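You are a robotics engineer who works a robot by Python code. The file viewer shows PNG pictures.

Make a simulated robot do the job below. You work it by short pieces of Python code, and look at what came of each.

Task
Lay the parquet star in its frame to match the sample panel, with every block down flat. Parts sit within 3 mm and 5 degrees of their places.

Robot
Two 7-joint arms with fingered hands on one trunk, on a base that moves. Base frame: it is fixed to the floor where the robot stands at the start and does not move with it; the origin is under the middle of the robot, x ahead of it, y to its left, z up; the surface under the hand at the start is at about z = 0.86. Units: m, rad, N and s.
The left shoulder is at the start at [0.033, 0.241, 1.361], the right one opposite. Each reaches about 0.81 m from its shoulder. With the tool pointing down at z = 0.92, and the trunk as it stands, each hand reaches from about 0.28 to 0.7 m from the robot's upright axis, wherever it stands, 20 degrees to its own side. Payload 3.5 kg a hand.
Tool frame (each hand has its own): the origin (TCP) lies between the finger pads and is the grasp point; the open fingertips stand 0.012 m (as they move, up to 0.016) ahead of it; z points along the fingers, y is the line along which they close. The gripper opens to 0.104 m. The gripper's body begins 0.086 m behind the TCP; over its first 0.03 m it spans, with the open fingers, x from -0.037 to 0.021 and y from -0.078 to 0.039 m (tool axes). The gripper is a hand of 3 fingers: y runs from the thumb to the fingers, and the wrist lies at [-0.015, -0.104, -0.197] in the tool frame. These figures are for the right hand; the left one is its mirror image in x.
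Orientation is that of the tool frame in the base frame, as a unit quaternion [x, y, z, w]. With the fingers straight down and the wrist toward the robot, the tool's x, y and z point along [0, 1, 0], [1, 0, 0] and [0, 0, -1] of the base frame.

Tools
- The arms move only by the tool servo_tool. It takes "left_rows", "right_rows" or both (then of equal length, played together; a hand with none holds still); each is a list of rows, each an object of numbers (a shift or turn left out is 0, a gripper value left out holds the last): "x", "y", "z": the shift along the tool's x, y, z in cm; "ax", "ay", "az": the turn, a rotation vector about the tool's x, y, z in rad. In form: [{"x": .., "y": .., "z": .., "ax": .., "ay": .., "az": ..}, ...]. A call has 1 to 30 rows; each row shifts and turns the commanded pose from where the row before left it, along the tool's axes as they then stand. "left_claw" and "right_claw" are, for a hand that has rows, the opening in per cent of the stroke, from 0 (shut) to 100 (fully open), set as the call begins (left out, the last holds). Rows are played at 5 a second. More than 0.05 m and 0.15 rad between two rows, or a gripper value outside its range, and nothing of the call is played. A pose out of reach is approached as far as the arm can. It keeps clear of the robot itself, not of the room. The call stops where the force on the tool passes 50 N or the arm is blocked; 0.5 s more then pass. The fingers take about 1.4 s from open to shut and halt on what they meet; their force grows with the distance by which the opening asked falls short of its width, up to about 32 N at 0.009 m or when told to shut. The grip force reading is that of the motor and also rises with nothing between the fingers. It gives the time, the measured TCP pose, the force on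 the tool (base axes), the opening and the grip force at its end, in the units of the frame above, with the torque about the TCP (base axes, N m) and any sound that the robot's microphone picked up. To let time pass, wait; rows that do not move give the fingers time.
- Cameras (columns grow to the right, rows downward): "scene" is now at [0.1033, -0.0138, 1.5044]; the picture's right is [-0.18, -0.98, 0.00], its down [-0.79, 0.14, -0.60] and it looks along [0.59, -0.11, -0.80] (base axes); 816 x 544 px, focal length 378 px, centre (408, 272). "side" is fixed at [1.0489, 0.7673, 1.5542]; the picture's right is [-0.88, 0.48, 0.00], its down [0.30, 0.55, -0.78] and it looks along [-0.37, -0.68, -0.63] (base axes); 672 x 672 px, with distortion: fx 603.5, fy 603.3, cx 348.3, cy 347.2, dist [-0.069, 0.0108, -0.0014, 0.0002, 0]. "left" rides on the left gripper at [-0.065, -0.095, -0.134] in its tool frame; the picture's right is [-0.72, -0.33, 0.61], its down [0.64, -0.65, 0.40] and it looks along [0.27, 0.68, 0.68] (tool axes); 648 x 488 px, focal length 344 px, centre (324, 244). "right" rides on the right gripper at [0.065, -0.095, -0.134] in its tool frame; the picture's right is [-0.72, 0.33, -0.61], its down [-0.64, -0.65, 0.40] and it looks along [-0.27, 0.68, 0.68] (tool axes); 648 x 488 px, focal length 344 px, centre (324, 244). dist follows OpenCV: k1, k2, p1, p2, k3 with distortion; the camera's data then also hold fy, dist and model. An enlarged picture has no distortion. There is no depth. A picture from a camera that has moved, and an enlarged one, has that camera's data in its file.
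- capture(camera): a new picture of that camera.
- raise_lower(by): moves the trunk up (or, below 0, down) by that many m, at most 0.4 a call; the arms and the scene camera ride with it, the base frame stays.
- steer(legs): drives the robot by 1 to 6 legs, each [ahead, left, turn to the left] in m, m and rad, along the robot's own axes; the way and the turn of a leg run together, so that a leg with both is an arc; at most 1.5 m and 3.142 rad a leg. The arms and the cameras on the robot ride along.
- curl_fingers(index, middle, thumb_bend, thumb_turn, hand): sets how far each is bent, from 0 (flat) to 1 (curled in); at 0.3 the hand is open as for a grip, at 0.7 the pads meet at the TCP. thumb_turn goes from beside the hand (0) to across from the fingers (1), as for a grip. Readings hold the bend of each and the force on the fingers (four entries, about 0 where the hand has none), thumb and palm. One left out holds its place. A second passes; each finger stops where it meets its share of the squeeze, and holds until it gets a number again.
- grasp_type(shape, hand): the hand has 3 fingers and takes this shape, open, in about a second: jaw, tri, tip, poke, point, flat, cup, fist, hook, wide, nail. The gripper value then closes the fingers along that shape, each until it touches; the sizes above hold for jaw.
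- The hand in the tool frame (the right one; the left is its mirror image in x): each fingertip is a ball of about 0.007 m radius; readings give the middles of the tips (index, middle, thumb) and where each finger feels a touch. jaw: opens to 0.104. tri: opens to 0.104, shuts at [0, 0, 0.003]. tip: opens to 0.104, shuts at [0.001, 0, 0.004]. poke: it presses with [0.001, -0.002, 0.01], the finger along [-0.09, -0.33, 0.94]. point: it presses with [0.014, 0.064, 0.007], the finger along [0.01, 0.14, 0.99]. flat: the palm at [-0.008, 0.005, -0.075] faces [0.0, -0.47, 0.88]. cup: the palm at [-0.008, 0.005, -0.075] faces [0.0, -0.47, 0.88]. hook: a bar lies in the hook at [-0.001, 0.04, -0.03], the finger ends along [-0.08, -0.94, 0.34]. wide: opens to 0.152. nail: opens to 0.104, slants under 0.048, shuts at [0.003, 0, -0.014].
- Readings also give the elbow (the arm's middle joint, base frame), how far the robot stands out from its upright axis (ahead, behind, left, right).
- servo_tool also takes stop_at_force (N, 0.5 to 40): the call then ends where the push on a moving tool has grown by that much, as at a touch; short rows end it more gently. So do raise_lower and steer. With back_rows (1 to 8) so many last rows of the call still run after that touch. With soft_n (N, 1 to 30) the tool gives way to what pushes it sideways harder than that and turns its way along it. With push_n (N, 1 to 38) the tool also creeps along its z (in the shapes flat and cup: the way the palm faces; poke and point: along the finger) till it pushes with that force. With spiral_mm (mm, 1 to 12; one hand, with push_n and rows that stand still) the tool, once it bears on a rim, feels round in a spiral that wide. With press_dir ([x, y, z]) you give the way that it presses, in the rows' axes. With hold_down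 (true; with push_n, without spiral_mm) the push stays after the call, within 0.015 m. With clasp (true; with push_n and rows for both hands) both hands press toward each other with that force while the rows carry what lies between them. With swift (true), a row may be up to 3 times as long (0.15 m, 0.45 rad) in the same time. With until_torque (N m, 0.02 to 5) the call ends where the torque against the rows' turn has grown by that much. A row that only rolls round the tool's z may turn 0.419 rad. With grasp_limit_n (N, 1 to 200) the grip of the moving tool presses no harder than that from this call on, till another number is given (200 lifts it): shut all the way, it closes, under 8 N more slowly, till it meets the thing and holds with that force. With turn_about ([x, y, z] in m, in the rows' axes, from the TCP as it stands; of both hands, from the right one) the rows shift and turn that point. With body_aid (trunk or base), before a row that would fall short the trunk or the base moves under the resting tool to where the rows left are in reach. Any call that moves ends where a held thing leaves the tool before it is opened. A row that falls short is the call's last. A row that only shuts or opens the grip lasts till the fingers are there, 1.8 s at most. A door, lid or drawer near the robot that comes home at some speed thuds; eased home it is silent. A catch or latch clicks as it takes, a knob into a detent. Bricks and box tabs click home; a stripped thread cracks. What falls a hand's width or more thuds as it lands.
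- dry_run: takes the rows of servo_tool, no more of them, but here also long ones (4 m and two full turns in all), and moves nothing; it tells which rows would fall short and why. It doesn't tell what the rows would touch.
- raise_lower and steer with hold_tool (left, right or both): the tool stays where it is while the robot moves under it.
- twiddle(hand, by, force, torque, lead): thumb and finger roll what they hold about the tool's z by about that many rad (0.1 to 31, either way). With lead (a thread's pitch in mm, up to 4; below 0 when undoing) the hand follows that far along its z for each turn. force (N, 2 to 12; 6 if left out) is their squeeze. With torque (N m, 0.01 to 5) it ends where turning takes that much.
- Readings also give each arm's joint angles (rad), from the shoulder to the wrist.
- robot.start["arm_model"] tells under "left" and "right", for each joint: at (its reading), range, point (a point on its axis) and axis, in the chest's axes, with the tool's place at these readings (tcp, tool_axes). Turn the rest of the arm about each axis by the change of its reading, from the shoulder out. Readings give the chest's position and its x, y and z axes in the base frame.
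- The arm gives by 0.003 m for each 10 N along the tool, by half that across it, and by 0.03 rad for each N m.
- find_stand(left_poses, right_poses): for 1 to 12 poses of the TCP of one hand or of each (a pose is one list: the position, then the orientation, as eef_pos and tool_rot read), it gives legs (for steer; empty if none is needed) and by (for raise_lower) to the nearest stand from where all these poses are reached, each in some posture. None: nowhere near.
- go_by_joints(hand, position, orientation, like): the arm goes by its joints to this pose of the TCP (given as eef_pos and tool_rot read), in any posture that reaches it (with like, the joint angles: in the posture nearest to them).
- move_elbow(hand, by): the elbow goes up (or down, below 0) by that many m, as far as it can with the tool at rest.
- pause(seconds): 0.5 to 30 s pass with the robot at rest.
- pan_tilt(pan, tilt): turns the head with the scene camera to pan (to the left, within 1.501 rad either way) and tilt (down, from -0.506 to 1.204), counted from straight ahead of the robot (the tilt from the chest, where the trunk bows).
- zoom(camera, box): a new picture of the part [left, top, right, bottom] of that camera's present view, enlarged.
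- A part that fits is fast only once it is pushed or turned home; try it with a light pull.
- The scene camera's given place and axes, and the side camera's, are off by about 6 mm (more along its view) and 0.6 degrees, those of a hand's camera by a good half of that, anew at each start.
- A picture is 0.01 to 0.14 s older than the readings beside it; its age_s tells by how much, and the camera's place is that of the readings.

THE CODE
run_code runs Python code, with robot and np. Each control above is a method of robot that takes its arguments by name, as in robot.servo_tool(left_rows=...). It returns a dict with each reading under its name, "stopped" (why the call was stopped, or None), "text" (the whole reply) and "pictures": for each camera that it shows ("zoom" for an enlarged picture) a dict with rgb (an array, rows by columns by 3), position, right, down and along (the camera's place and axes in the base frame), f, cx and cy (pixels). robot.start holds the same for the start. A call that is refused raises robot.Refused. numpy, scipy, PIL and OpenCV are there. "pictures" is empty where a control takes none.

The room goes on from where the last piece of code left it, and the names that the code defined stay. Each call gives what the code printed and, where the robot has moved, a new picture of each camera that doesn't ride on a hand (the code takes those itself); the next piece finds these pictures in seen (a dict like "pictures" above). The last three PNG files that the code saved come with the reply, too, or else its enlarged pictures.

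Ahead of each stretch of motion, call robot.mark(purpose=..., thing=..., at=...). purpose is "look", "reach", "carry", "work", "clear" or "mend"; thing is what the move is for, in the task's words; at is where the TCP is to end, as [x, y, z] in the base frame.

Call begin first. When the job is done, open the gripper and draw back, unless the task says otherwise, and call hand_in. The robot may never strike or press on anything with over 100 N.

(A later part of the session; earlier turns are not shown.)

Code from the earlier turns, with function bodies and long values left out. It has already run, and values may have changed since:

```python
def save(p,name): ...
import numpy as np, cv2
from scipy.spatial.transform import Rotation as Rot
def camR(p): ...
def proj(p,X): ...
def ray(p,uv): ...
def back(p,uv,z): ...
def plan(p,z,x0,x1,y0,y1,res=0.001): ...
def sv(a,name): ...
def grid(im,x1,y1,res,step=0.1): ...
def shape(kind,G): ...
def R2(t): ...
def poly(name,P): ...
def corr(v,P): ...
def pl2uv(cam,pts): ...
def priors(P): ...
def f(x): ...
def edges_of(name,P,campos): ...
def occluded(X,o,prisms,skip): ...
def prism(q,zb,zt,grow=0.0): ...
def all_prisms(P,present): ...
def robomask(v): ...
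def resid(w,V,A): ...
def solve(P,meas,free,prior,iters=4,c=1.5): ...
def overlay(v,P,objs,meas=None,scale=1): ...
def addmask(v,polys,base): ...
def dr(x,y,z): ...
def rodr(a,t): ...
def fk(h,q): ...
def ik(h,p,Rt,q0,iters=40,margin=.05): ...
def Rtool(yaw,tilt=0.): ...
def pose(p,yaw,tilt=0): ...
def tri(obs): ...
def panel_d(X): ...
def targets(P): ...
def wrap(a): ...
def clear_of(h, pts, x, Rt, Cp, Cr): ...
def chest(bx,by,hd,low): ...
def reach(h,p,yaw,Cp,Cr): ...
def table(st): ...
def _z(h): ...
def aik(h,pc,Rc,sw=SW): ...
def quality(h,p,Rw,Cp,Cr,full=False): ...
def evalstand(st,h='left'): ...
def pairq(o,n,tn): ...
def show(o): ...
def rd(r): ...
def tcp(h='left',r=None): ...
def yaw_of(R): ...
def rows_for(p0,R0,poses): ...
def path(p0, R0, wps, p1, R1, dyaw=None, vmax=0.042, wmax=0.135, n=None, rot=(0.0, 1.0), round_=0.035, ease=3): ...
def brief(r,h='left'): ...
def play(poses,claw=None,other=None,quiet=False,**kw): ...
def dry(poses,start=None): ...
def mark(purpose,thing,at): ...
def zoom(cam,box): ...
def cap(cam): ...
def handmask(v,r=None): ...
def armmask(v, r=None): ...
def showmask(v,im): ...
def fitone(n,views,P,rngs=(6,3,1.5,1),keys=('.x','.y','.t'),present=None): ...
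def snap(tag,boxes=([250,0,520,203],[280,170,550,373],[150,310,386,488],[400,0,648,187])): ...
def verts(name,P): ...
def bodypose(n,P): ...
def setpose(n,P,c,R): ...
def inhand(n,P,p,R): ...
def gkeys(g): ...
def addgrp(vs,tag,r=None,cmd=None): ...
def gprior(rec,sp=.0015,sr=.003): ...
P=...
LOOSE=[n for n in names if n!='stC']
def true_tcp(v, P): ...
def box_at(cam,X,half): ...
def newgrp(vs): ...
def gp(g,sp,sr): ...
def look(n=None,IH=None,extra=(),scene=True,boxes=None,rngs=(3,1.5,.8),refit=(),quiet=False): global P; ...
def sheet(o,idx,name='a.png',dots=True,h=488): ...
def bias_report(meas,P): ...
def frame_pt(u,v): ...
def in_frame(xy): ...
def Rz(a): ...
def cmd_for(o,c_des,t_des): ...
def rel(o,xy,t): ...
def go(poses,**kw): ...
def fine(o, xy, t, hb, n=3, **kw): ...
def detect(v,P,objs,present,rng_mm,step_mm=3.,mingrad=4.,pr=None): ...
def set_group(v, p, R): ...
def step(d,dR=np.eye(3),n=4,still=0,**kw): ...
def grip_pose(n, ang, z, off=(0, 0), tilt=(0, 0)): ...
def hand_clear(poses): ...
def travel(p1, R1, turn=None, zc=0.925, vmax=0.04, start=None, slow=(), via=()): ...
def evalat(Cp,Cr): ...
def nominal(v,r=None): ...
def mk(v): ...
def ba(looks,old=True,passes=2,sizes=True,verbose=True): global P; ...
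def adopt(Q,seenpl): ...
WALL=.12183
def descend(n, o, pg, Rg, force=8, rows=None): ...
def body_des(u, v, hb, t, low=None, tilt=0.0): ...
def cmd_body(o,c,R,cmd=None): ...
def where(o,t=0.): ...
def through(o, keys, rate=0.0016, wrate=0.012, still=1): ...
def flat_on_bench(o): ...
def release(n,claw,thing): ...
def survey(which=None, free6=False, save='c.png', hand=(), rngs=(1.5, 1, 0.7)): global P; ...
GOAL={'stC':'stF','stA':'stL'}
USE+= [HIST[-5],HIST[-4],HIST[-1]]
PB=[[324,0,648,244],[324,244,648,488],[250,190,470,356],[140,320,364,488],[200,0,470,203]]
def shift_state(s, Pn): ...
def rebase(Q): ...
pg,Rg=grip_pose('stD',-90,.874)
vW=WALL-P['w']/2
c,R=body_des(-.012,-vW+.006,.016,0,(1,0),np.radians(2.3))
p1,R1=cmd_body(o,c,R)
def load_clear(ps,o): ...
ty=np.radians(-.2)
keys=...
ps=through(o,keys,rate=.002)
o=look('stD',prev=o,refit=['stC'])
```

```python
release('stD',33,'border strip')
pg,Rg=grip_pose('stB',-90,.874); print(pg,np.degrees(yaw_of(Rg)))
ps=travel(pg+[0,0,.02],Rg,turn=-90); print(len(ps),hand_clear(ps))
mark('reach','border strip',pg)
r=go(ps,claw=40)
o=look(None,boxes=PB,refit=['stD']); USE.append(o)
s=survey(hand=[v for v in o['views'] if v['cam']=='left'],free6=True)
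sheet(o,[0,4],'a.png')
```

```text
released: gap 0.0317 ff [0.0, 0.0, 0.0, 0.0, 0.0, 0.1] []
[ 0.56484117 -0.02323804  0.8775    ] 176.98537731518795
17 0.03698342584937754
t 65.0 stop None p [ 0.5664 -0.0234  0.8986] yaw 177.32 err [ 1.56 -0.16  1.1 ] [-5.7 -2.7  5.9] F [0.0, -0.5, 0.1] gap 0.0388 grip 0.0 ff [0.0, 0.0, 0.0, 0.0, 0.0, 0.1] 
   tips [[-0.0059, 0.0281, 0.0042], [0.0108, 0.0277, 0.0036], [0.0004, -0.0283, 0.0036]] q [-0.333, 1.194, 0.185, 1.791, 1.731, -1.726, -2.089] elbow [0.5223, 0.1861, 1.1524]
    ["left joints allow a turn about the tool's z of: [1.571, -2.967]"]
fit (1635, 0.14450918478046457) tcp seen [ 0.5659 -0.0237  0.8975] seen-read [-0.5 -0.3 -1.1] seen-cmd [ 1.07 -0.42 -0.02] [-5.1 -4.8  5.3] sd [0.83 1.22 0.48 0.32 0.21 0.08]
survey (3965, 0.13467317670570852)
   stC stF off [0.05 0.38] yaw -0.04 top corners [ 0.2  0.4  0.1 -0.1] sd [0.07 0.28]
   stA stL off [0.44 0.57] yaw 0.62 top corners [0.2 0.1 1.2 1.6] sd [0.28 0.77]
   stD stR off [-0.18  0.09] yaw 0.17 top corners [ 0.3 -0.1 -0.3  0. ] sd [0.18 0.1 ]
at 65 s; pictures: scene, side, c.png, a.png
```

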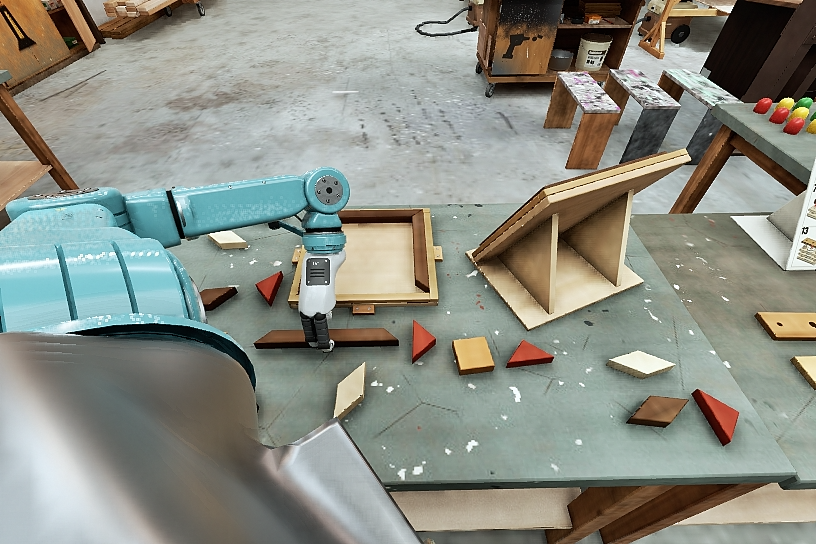

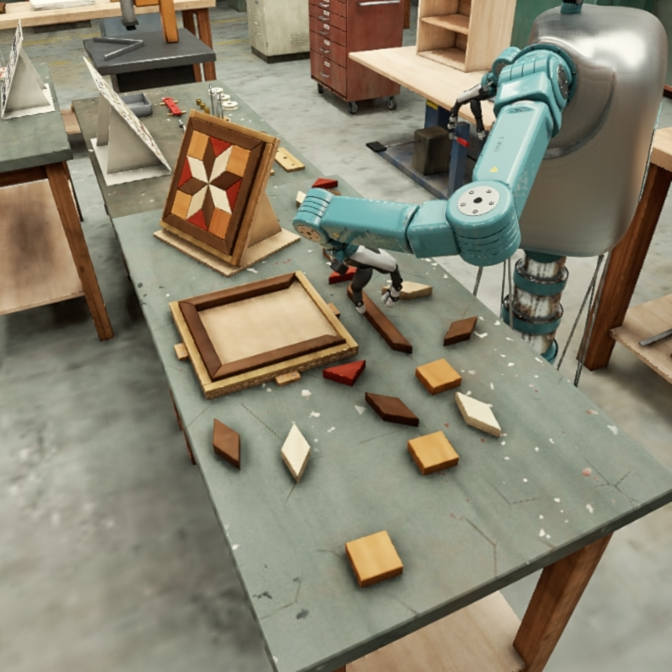

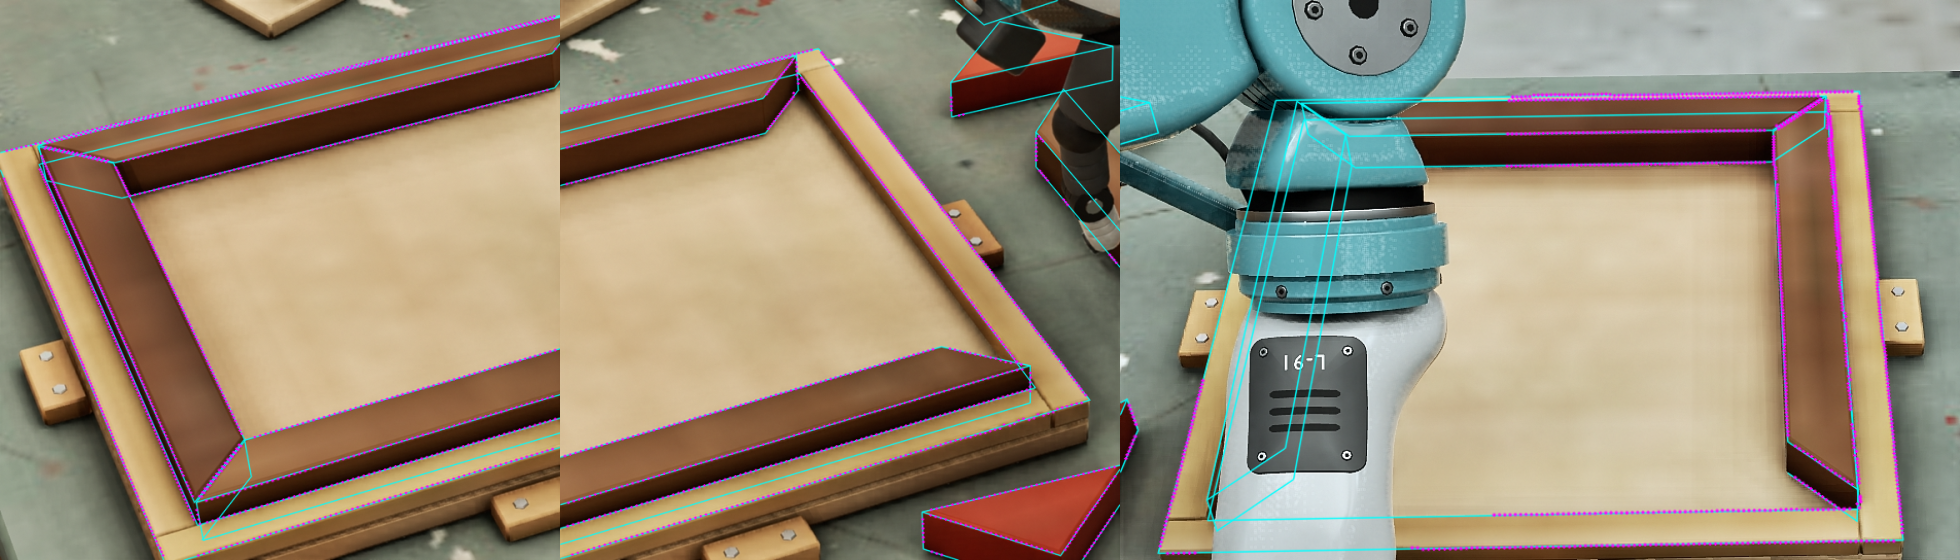

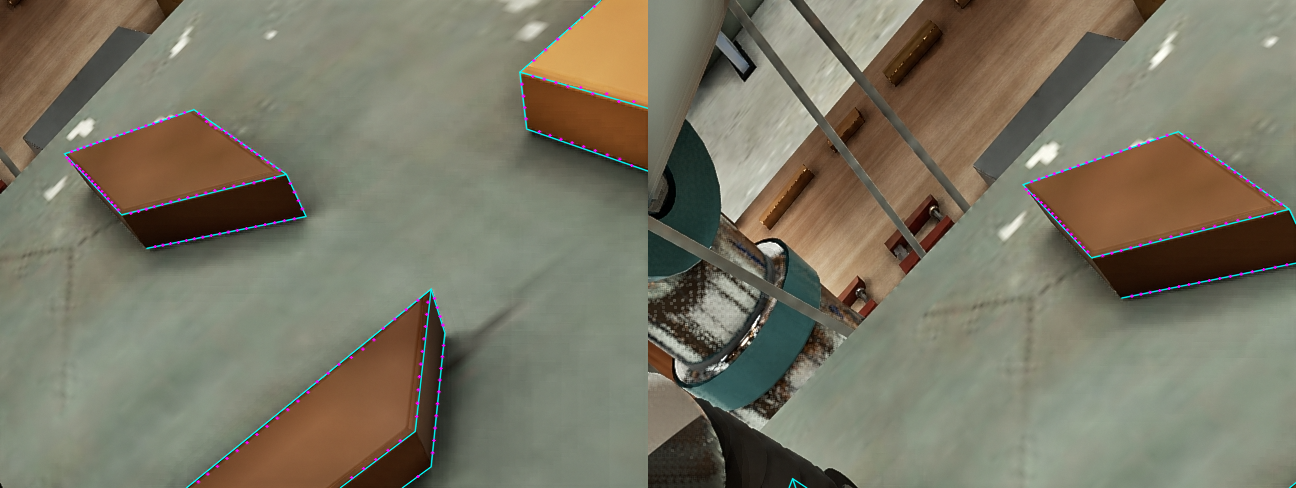

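```python
s=survey(save=None)
pg,Rg=grip_pose('stB',-90,.874)
r=descend('stB',o,pg,Rg)
LOOSE.remove('stB'); GOAL['stB']='stN'
o=look('stB',scene=False); flat_on_bench(o); USE.append(o)
c,R=body_des(-vW-.008,0,.015,-np.pi/2)
p1,R1=cmd_body(o,c,R)
mark('carry','border strip',cmd_body(o,*body_des(-vW,0,.004,-np.pi/2))[0])
ps=travel(p1,R1,zc=.925,r0=.02,r1=.02,vmax=.03)
r=go(ps)
o=look('stB',IH=o['IH'],rngs=(4,2.5,1.5,.8)); where(o,-np.pi/2)
sheet(o,[0,3],'a.png'); sheet(o,[4,5],'b.png')
```

```text
survey (3177, 0.15931167160428494)
   stC stF off [0.09 0.31] yaw -0.03 sd [0.05 0.27]
   stA stL off [ 0.23 -0.4 ] yaw 0.25 sd [0.19 0.06]
   stD stR off [-0.1   0.19] yaw 0.10 sd [0.18 0.05]
correction mm [ -1.3   0.3 -20.5] [ 5.4  4.5 -5.6]
at grip pose, off by [0.3 0.9 0.5] None [0.0, 0.1, 0.0, 0.1, 0.0, 0.1]
t 67.9 stop None p [ 0.5646 -0.0221  0.8779] yaw 176.76 err [1.08 0.88 1.42] [-1.1 -0.4  1.6] F [-0.1, 0.1, 0.4] gap 0.0204 grip 7.7 ff [5.6, 1.8, 0.0, 0.0, 7.5, 0.0] 
   tips [[-0.0057, 0.017, 0.0041], [0.0108, 0.0182, 0.003], [-0.0003, -0.0184, 0.0026]] q [-0.271, 1.173, 0.089, 1.745, 1.696, -1.712, -2.121] elbow [0.5224, 0.1849, 1.1433]
    ["left joints allow a turn about the tool's z of: [1.396, -3.316]", 'left_touch: [[-0.0054, 0.0132, 0.0039], [0.0106, 0.0117, 0.0042], [0.0, -0.0126, 0.0029]]']
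fit (1134, 0.11486479581293084) tcp seen [ 0.5649 -0.0224  0.8776] seen-read [ 0.3 -0.3 -0.3] seen-cmd [1.37 0.54 1.09] [-1.4 -0.3  1.6] sd [1.04 1.38 0.73 0.34 0.25 0.11]
  held [ 0.5647 -0.0249  0.8681] yaw -93.19 tilt 0.31 -1.51 in hand [2.48 0.03 9.5 ] sd [0.16 0.21 0.21 1.66 1.98 5.45] {'left': (212, 0.06), 'side': (122, 0.09), 'scene': (1, 0.0)}
t 70.3 stop None p [ 0.6553 -0.0843  0.9042] yaw 176.76 err [0.28 0.31 0.74] [-2.5 -1.7  0.3] F [-1.2, -0.7, -0.9] gap 0.0199 grip 8.4 ff [5.6, 2.0, 0.0, 0.0, 7.6, 0.0] 
   tips [[-0.0057, 0.017, 0.0041], [0.0108, 0.0182, 0.003], [-0.0003, -0.0184, 0.0026]] q [0.581, 1.134, -0.56, 1.269, 1.705, -1.868, -2.244] elbow [0.5713, 0.0947, 1.1468]
    ["left joints allow a turn about the tool's z of: [1.047, -2.618]", 'left_touch: [[-0.0058, 0.0122, 0.0044], [0.0113, 0.0122, 0.0036], [-0.0002, -0.0133, 0.003]]']
fit (2158, 0.13134194785350203) tcp seen [ 0.6557 -0.0852  0.9045] seen-read [ 0.4 -0.9  0.3] seen-cmd [ 0.69 -0.6   1.07] [-0.8 -1.   0.9] sd [0.55 1.22 0.59 0.3  0.16 0.11]
  held [ 0.656  -0.0874  0.8956] yaw -93.63 tilt -0.09 -1.28 in hand [ 2.17 -0.49  8.92] sd [0.08 0.15 0.1  0.83 1.07 4.7 ] {'left': (206, 0.1), 'side': (119, 0.11), 'scene': (204, 0.1)}
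  in frame u,v mm [-117.26   -0.87] yaw -0.51 bottom corners [(-130.8, -121.6, 14.5), (-105.3, -96.5, 15.0), (-103.5, 94.6, 15.0), (-128.6, 120.1, 14.4)]
at 70 s; pictures: scene, side, a.png, b.png
```

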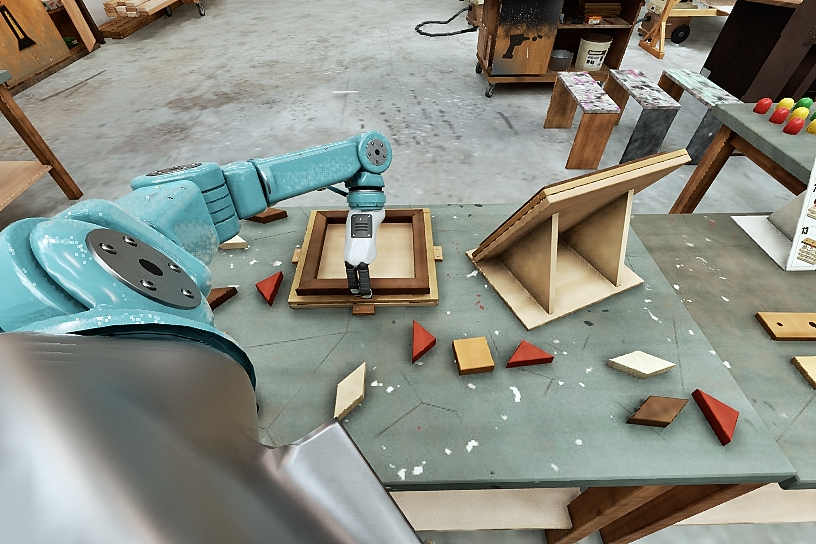

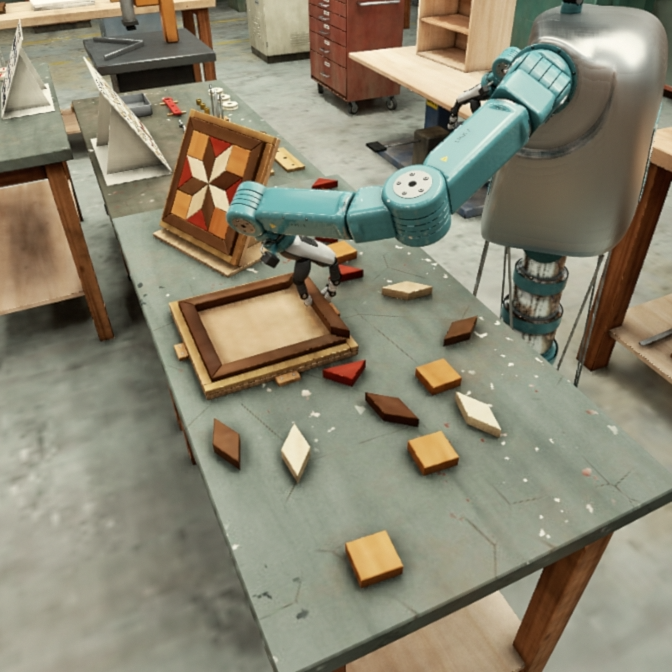

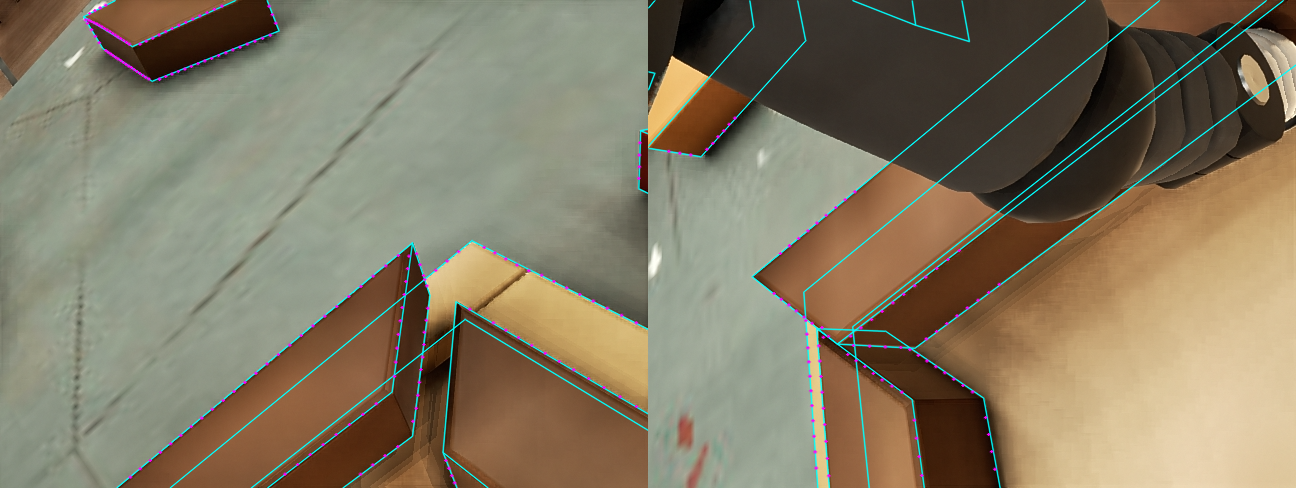

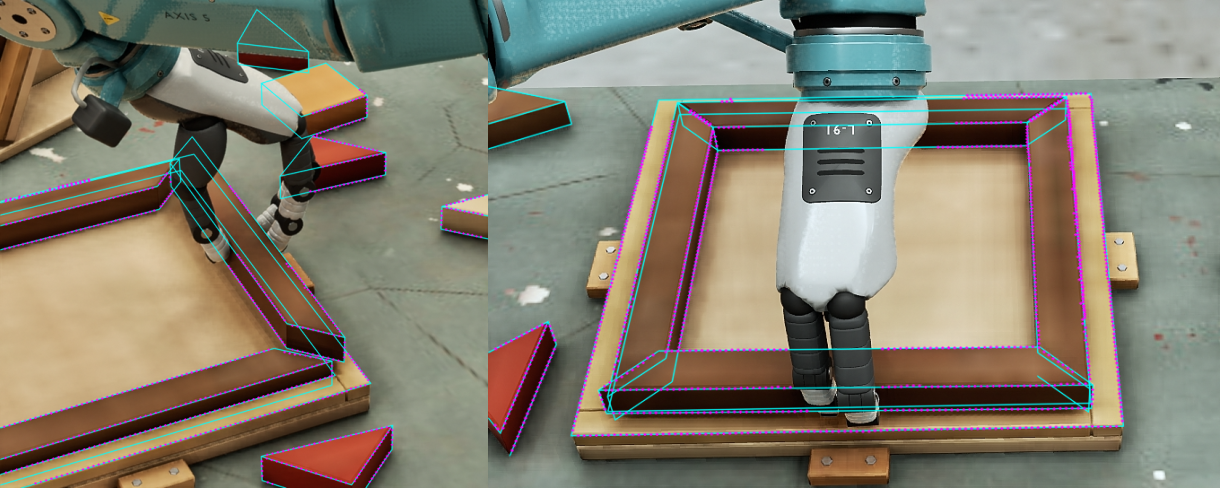

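```python
tN=-np.pi/2
keys=[body_des(-.113,0,.011,tN),body_des(-.1075,0,.0105,tN),body_des(-.1078,0,.0046,tN)]
ps=through(o,keys,rate=.0016); print(len(ps))
r=go(ps,stop_at_force=6)
o=look('stB',prev=o,refit=['stA','stD']); where(o,tN)
sheet(o,[0,3],'a.png'); sheet(o,[4,5],'b.png')
```

```text
13
t 73.1 stop None p [ 0.6665 -0.0838  0.8947] yaw 177.33 err [1.81 0.47 1.34] [ 0.9 -0.2  1.3] F [-0.7, -0.5, -0.9] gap 0.0198 grip 7.5 ff [5.8, 2.2, 0.0, 0.1, 7.6, 0.1] 
   tips [[-0.0057, 0.017, 0.0041], [0.0108, 0.0182, 0.003], [-0.0003, -0.0184, 0.0026]] q [0.63, 1.086, -0.579, 1.145, 1.667, -1.897, -2.309] elbow [0.5699, 0.0772, 1.1394]
    ["left joints allow a turn about the tool's z of: [0.873, -2.618]", 'left_touch: [[-0.006, 0.0119, 0.0038], [0.0104, 0.0133, 0.0037], [0.0007, -0.0129, 0.0035]]']
fit (2134, 0.12188376602127479) tcp seen [ 0.6661 -0.0842  0.8941] seen-read [-0.4 -0.4 -0.6] seen-cmd [1.4  0.02 0.7 ] [-0.5 -0.9  3.2] sd [0.64 1.36 0.62 0.33 0.17 0.12]
  held [ 0.6661 -0.0863  0.885 ] yaw -92.80 tilt 0.70 -0.21 in hand [ 2.11 -0.38  9.01] sd [0.08 0.19 0.1  0.89 1.12 4.82] {'left': (196, 0.1), 'side': (112, 0.11), 'scene': (157, 0.12)}
  in frame u,v mm [-107.23    0.72] yaw 0.31 bottom corners [(-119.2, -120.1, 2.6), (-94.0, -94.6, 3.0), (-95.1, 96.5, 5.4), (-120.5, 121.6, 5.6)]
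at 73 s; pictures: scene, side, a.png, b.png
```

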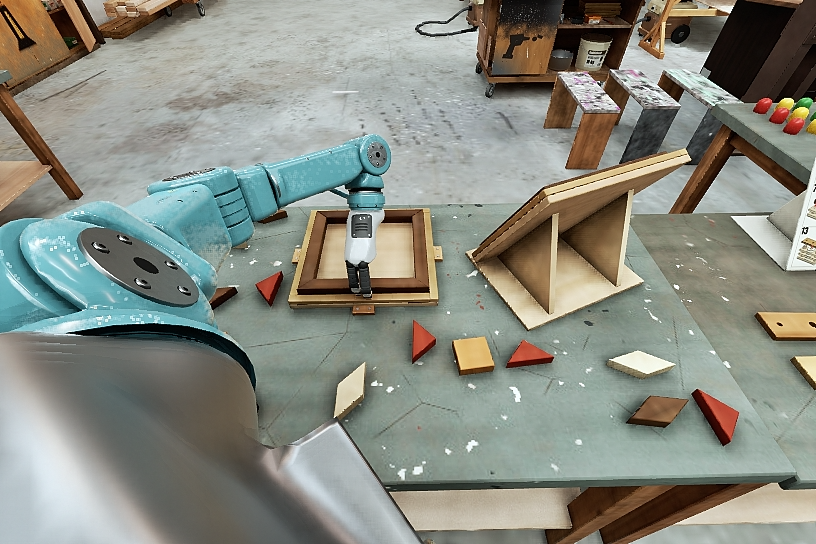

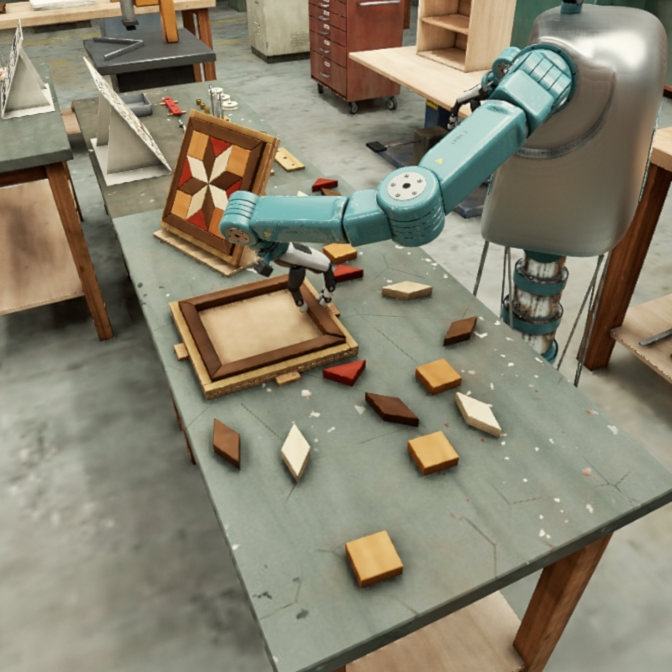

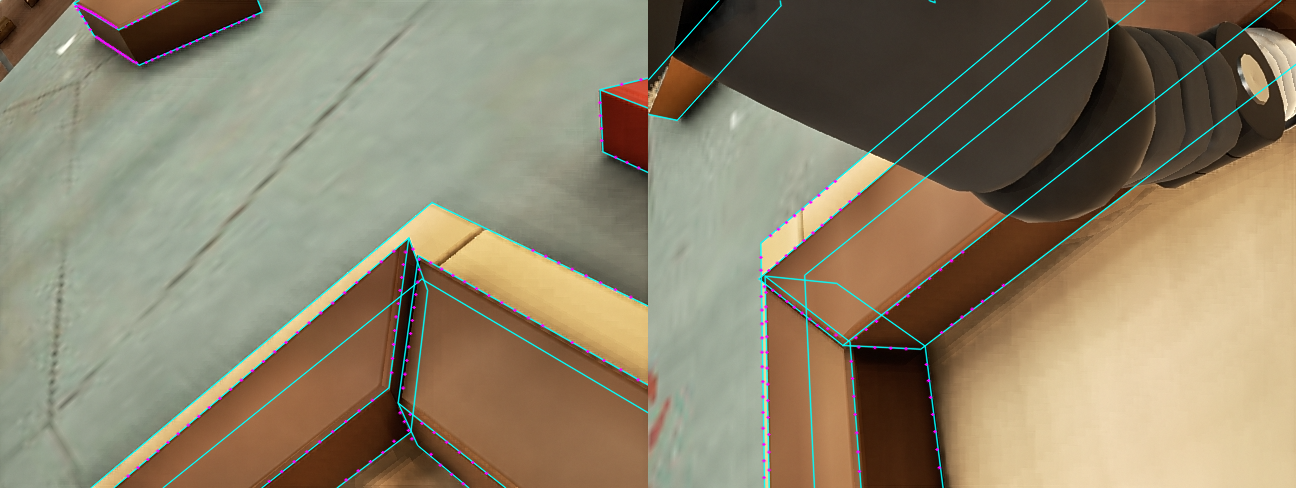

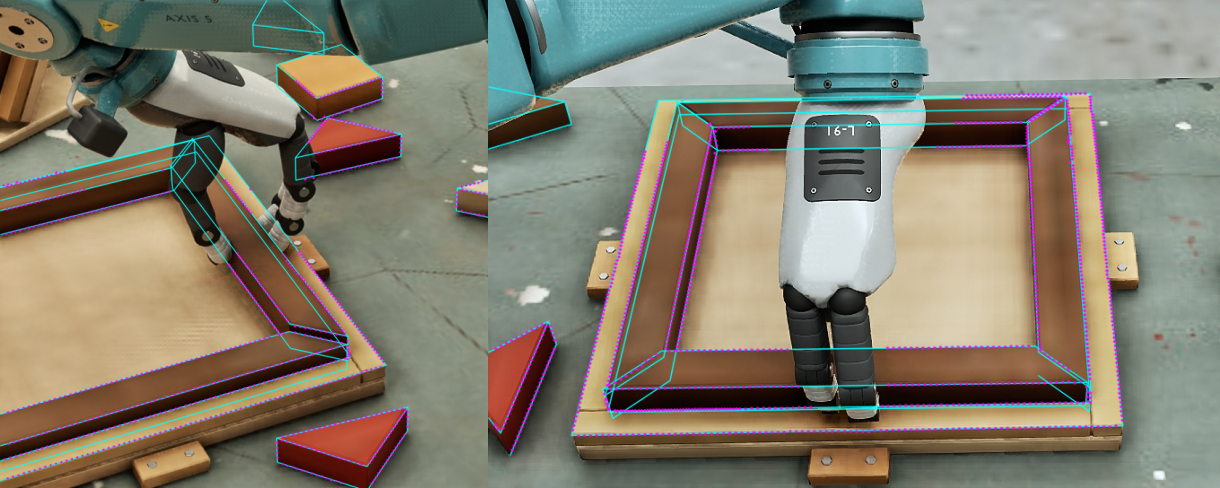

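```python
ps=through(o,[body_des(-.1091,0.0002,.0044,tN)],rate=.0008)
r=go(ps,quiet=True)
release('stB',33,'border strip')
P['stB.x'],P['stB.y']=frame_pt(-.1087,0); P['stB.t']=P['fr.t']+tN
def near_ang(n,yaw_deg,base=0,step=90):
    a=yaw_deg-np.degrees(P[n+'.t']); return base+step*np.round((a-base)/step)
TX=np.radians(1.4)
print('tilt check',(Rtool(0)@Rot.from_rotvec([-TX,0,0]).as_matrix()@np.array([[0,.035,.0043],[0,-.035,.003]]).T)[2])
pg,Rg=grip_pose('sqC',near_ang('sqC',177),.8747,tilt=(-np.radians(1.),0)); print(pg,np.degrees(yaw_of(Rg)))
ps=travel(pg+[0,0,.02],Rg); print(len(ps),hand_clear(ps))
mark('reach','square block',pg)
r=go(ps,claw=68)
o=look(None,boxes=PB); USE.append(o)
s=survey()
sheet(o,[2,4],'a.png')
```

```text
released: gap 0.0365 ff [0.1, 0.1, 0.1, 0.0, 0.0, 0.1] []
tilt check [-0.00344359 -0.00385423]
[0.55835017 0.17711107 0.87821692] 177.45953857262754
13 0.12483360521750225
t 78.3 stop None p [0.5588 0.1783 0.9001] yaw 177.41 err [0.45 1.19 1.88] [ 1.   0.9 -0.9] F [-0.9, -0.3, 0.5] gap 0.0672 grip 0.0 ff [0.0, 0.0, 0.1, 0.1, 0.0, 0.0] 
   tips [[-0.0061, 0.042, 0.0038], [0.0109, 0.0422, 0.0045], [0.0001, -0.0443, 0.0026]] q [0.379, 1.936, -1.447, 1.709, 2.356, -1.108, -2.937] elbow [0.5283, 0.195, 1.3372]
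    ["left joints allow a turn about the tool's z of: [0.698, -3.316]"]
fit (1836, 0.13119399215585664) tcp seen [0.5576 0.1782 0.8993] seen-read [-1.2 -0.1 -0.8] seen-cmd [-0.73  1.11  1.05] [ 0.6  0.4 -1.3] sd [1.73 1.18 1.05 0.25 0.34 0.2 ]
survey (4258, 0.13252116886110038)
   stC stF off [0.12 0.06] yaw -0.04 sd [0.05 0.25]
   stA stL off [0.48 0.35] yaw -0.07 sd [0.17 0.05]
   stD stR off [ 0.1  -0.23] yaw 0.19 sd [0.23 0.05]
   stB stN off [0.63 0.88] yaw 0.46 sd [0.04 0.15]
at 78 s; pictures: scene, side, c.png, a.png
```

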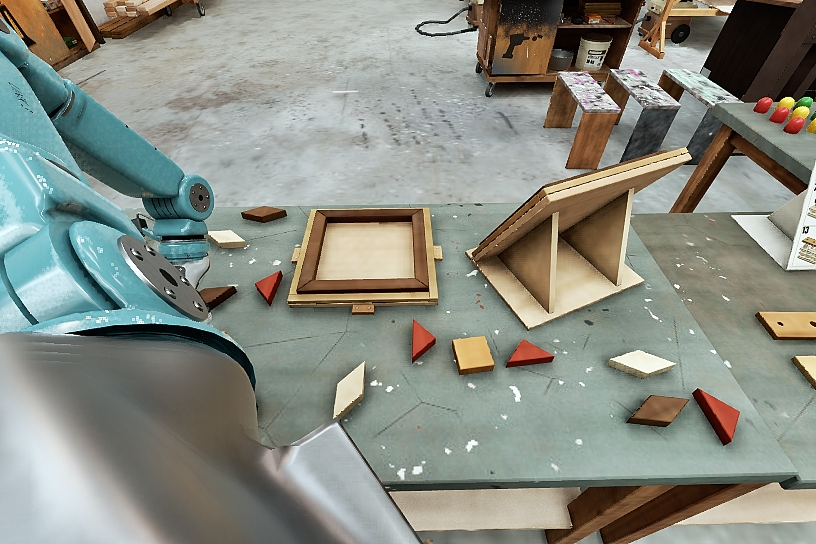

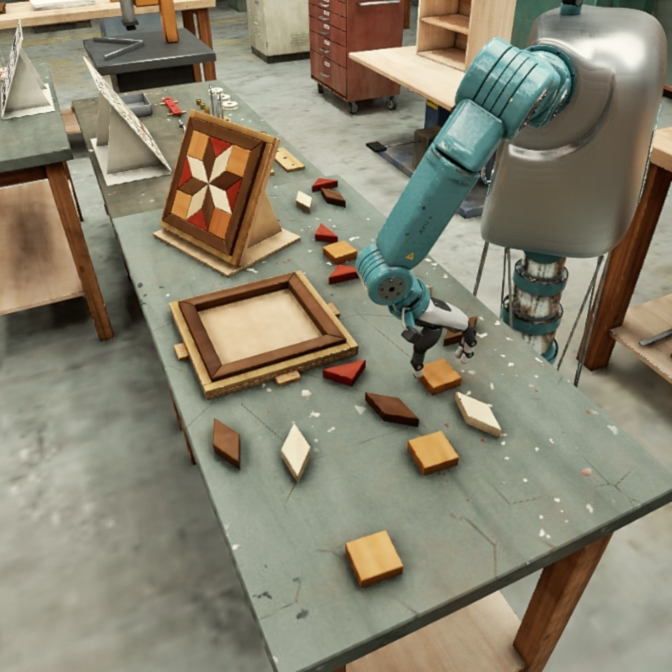

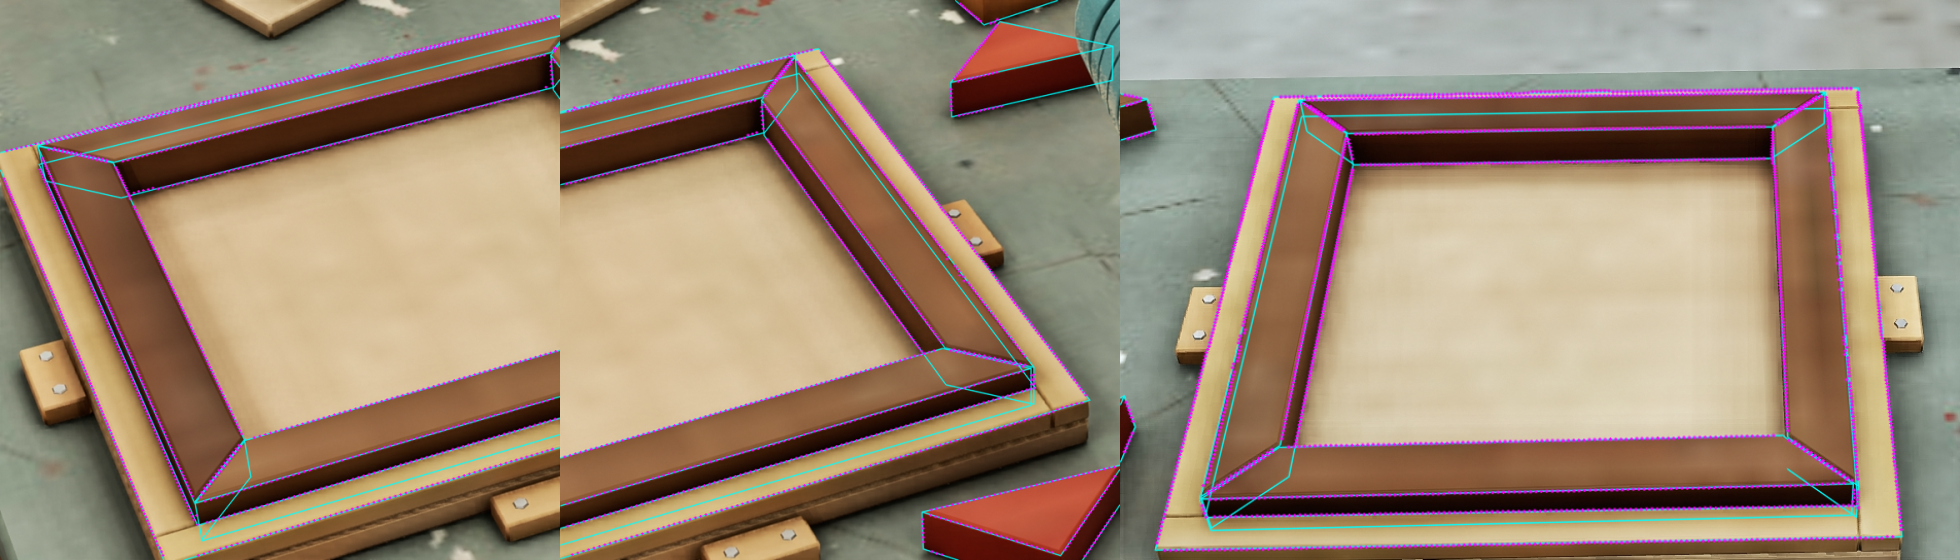

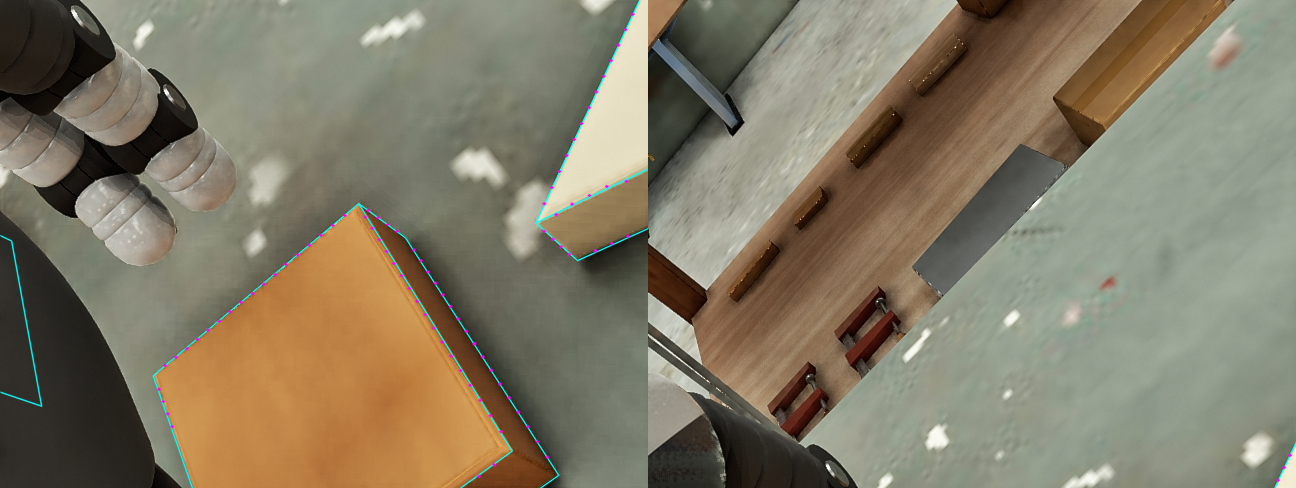

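```python
GY=-.001
pg,Rg=grip_pose('sqC',near_ang('sqC',177),.8747,tilt=(-np.radians(1.),0))
r=descend('sqC',o,pg,Rg)
SB=[[324,0,648,244],[324,244,648,488],[260,230,460,380]]
LOOSE.remove('sqC'); GOAL['sqC']='sqNL'
o=look('sqC',scene=False,boxes=SB); flat_on_bench(o); USE.append(o)
sheet(o,[2,3],'a.png')
def body_t(o,tool_yaw_deg,base=0,step=90):
    # block's heading in the frame that brings the tool near the given heading
    cur=np.degrees(P[o['n']+'.t']-P['fr.t'])+np.degrees(wrap(np.radians(tool_yaw_deg)-yaw_of(o['R'])))
    return np.radians(base+step*np.round((cur-base)/step))
tb=body_t(o,-93); SQ=WALL-P['w']-P['a_sq']/2; print(np.degrees(tb),SQ)
c,R=body_des(-SQ+.006,SQ-.005,.021,tb); p1,R1=cmd_body(o,c,R)
ps=travel(p1,R1,zc=.93,turn=90,r0=.015,r1=.012); print(len(ps),hand_clear(ps),dry(ps))
```

```text
correction mm [  0.1  -1.2 -21.5] [-0.6 -0.4  1.3]
at grip pose, off by [ 2.3 -0.7 -0.3] None [0.0, 0.0, 0.0, 0.0, 0.0, 0.0]
t 81.3 stop None p [0.561  0.1764 0.8781] yaw 177.41 err [2.51 0.44 1.35] [ 1.6  1.3 -2.2] F [-0.7, -0.3, -0.3] gap 0.0511 grip 8.1 ff [5.1, 2.7, 0.0, 0.1, 7.7, 0.0] 
   tips [[-0.0052, 0.0324, 0.0037], [0.0111, 0.033, 0.0034], [0.0003, -0.0335, 0.0028]] q [0.375, 1.871, -1.454, 1.662, 2.346, -1.087, -2.93] elbow [0.5372, 0.1933, 1.3187]
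    ["left joints allow a turn about the tool's z of: [0.698, -3.316]", 'left_touch: [[-0.0058, 0.0272, 0.004], [0.0109, 0.0269, 0.0041], [0.0, -0.028, 0.0027]]']
fit (631, 0.12072333702802558) tcp seen [0.5595 0.1758 0.8786] seen-read [-1.5 -0.6  0.5] seen-cmd [ 1.06 -0.15  1.89] [ 1.4  0.9 -2.2] sd [1.85 1.85 1.35 0.34 0.35 0.26]
  held [0.5603 0.1757 0.8692] yaw -92.75 tilt 0.64 0.41 in hand [ 0.1  -0.97  9.44] sd [0.26 0.24 0.32 4.03 4.03 5.39] {'left': (206, 0.08), 'side': (125, 0.13), 'scene': (1, 0.0)}
0.0 0.06875050778899593
17 0.21839872877623828 every row is in reach
left fingertips at the last pose, as now bent (base frame): [[0.706, -0.058, 0.908], [0.723, -0.059, 0.908], [0.716, 0.008, 0.908]]
at 81 s; pictures: scene, side, a.png
```

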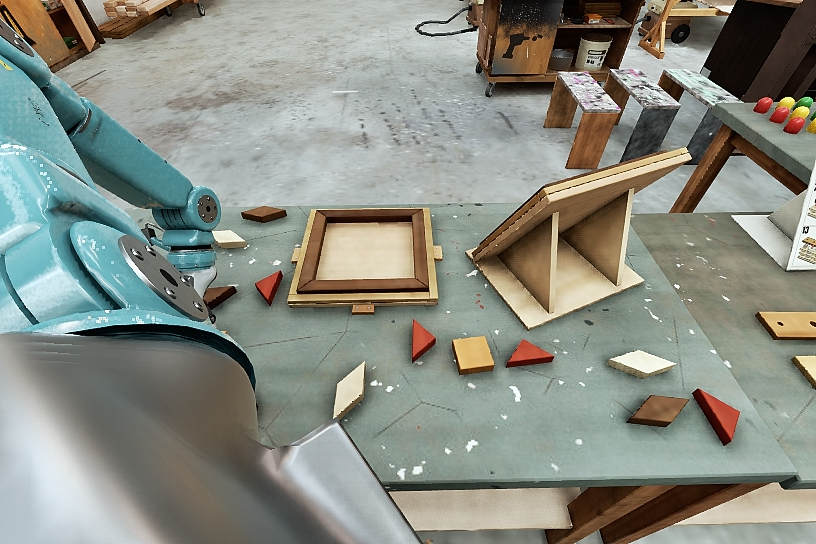

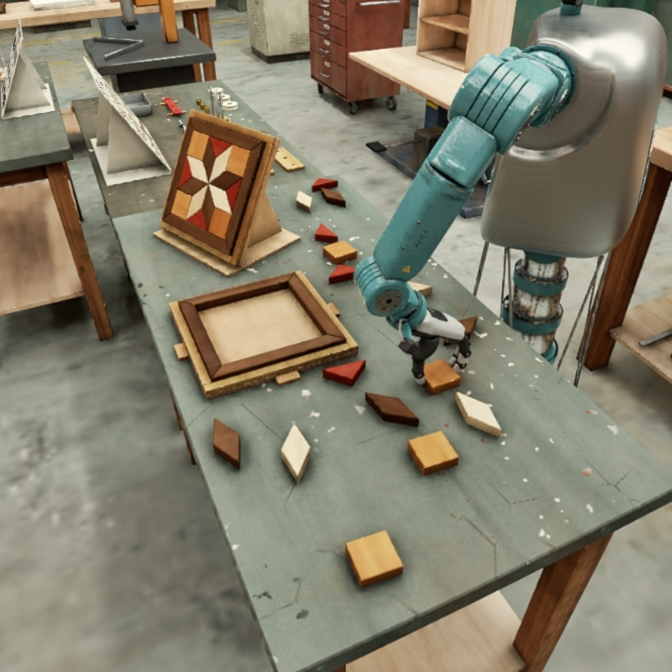

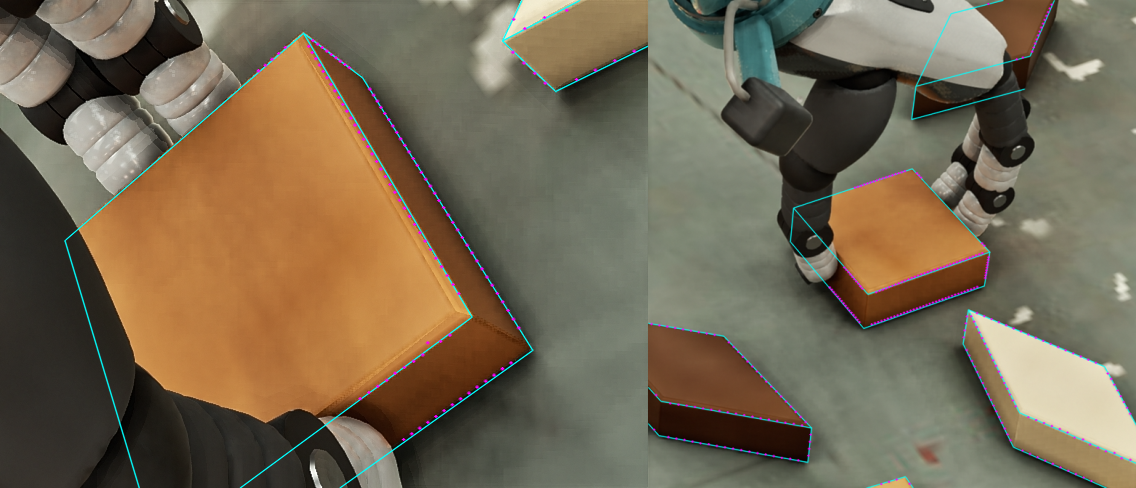

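```python
c,R=body_des(-SQ+.005,SQ-.005,.019,tb); p1,R1=cmd_body(o,c,R)
ps=travel(p1,R1,zc=.93,turn=90,r0=.015,r1=.012)
mark('carry','square block',cmd_body(o,*body_des(-SQ,SQ,.013,tb))[0])
r=go(ps)
o=look('sqC',IH=o['IH'],boxes=SB,rngs=(3,1.5,.8)); where(o,tb)
sheet(o,[0,2],'a.png'); sheet(o,[3,4],'b.png')
```

```text
t 85.0 stop None p [ 0.7132 -0.0236  0.9091] yaw -92.75 err [1.4  2.79 1.37] [-5.  -1.7  1.5] F [0.7, 0.4, -1.0] gap 0.0509 grip 8.1 ff [5.0, 2.6, 0.0, 0.1, 7.7, 0.1] 
   tips [[-0.0052, 0.0324, 0.0037], [0.0113, 0.0323, 0.0043], [0.0003, -0.0335, 0.0028]] q [0.81, 1.73, -1.445, 1.491, 2.724, -0.684, -1.651] elbow [0.5386, 0.1937, 1.2788]
    ["left joints allow a turn about the tool's z of: [2.269, -1.222]", 'left_touch: [[-0.0057, 0.0272, 0.0044], [0.0103, 0.0267, 0.0039], [0.0, -0.0295, 0.0027]]']
fit (2530, 0.1687038104854217) tcp seen [ 0.7128 -0.0244  0.9092] seen-read [-0.4 -0.8  0.1] seen-cmd [1.04 1.97 1.45] [-4.5 -2.8  0.7] sd [0.78 1.36 0.94 0.26 0.22 0.21]
  held [ 0.7131 -0.0237  0.8994] yaw -2.81 tilt -0.65 -0.75 in hand [ 0.25 -0.92  9.78] sd [0.07 0.11 0.11 3.02 4.4  3.46] {'left': (208, 0.15), 'side': (130, 0.19), 'scene': (139, 0.18)}
  in frame u,v mm [-63.7   65.78] yaw 0.30 bottom corners [(-36.0, 93.6, 18.6), (-91.5, 93.3, 17.8), (-91.2, 37.8, 18.4), (-35.7, 38.1, 19.2)]
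at 85 s; pictures: scene, side, a.png, b.png
```

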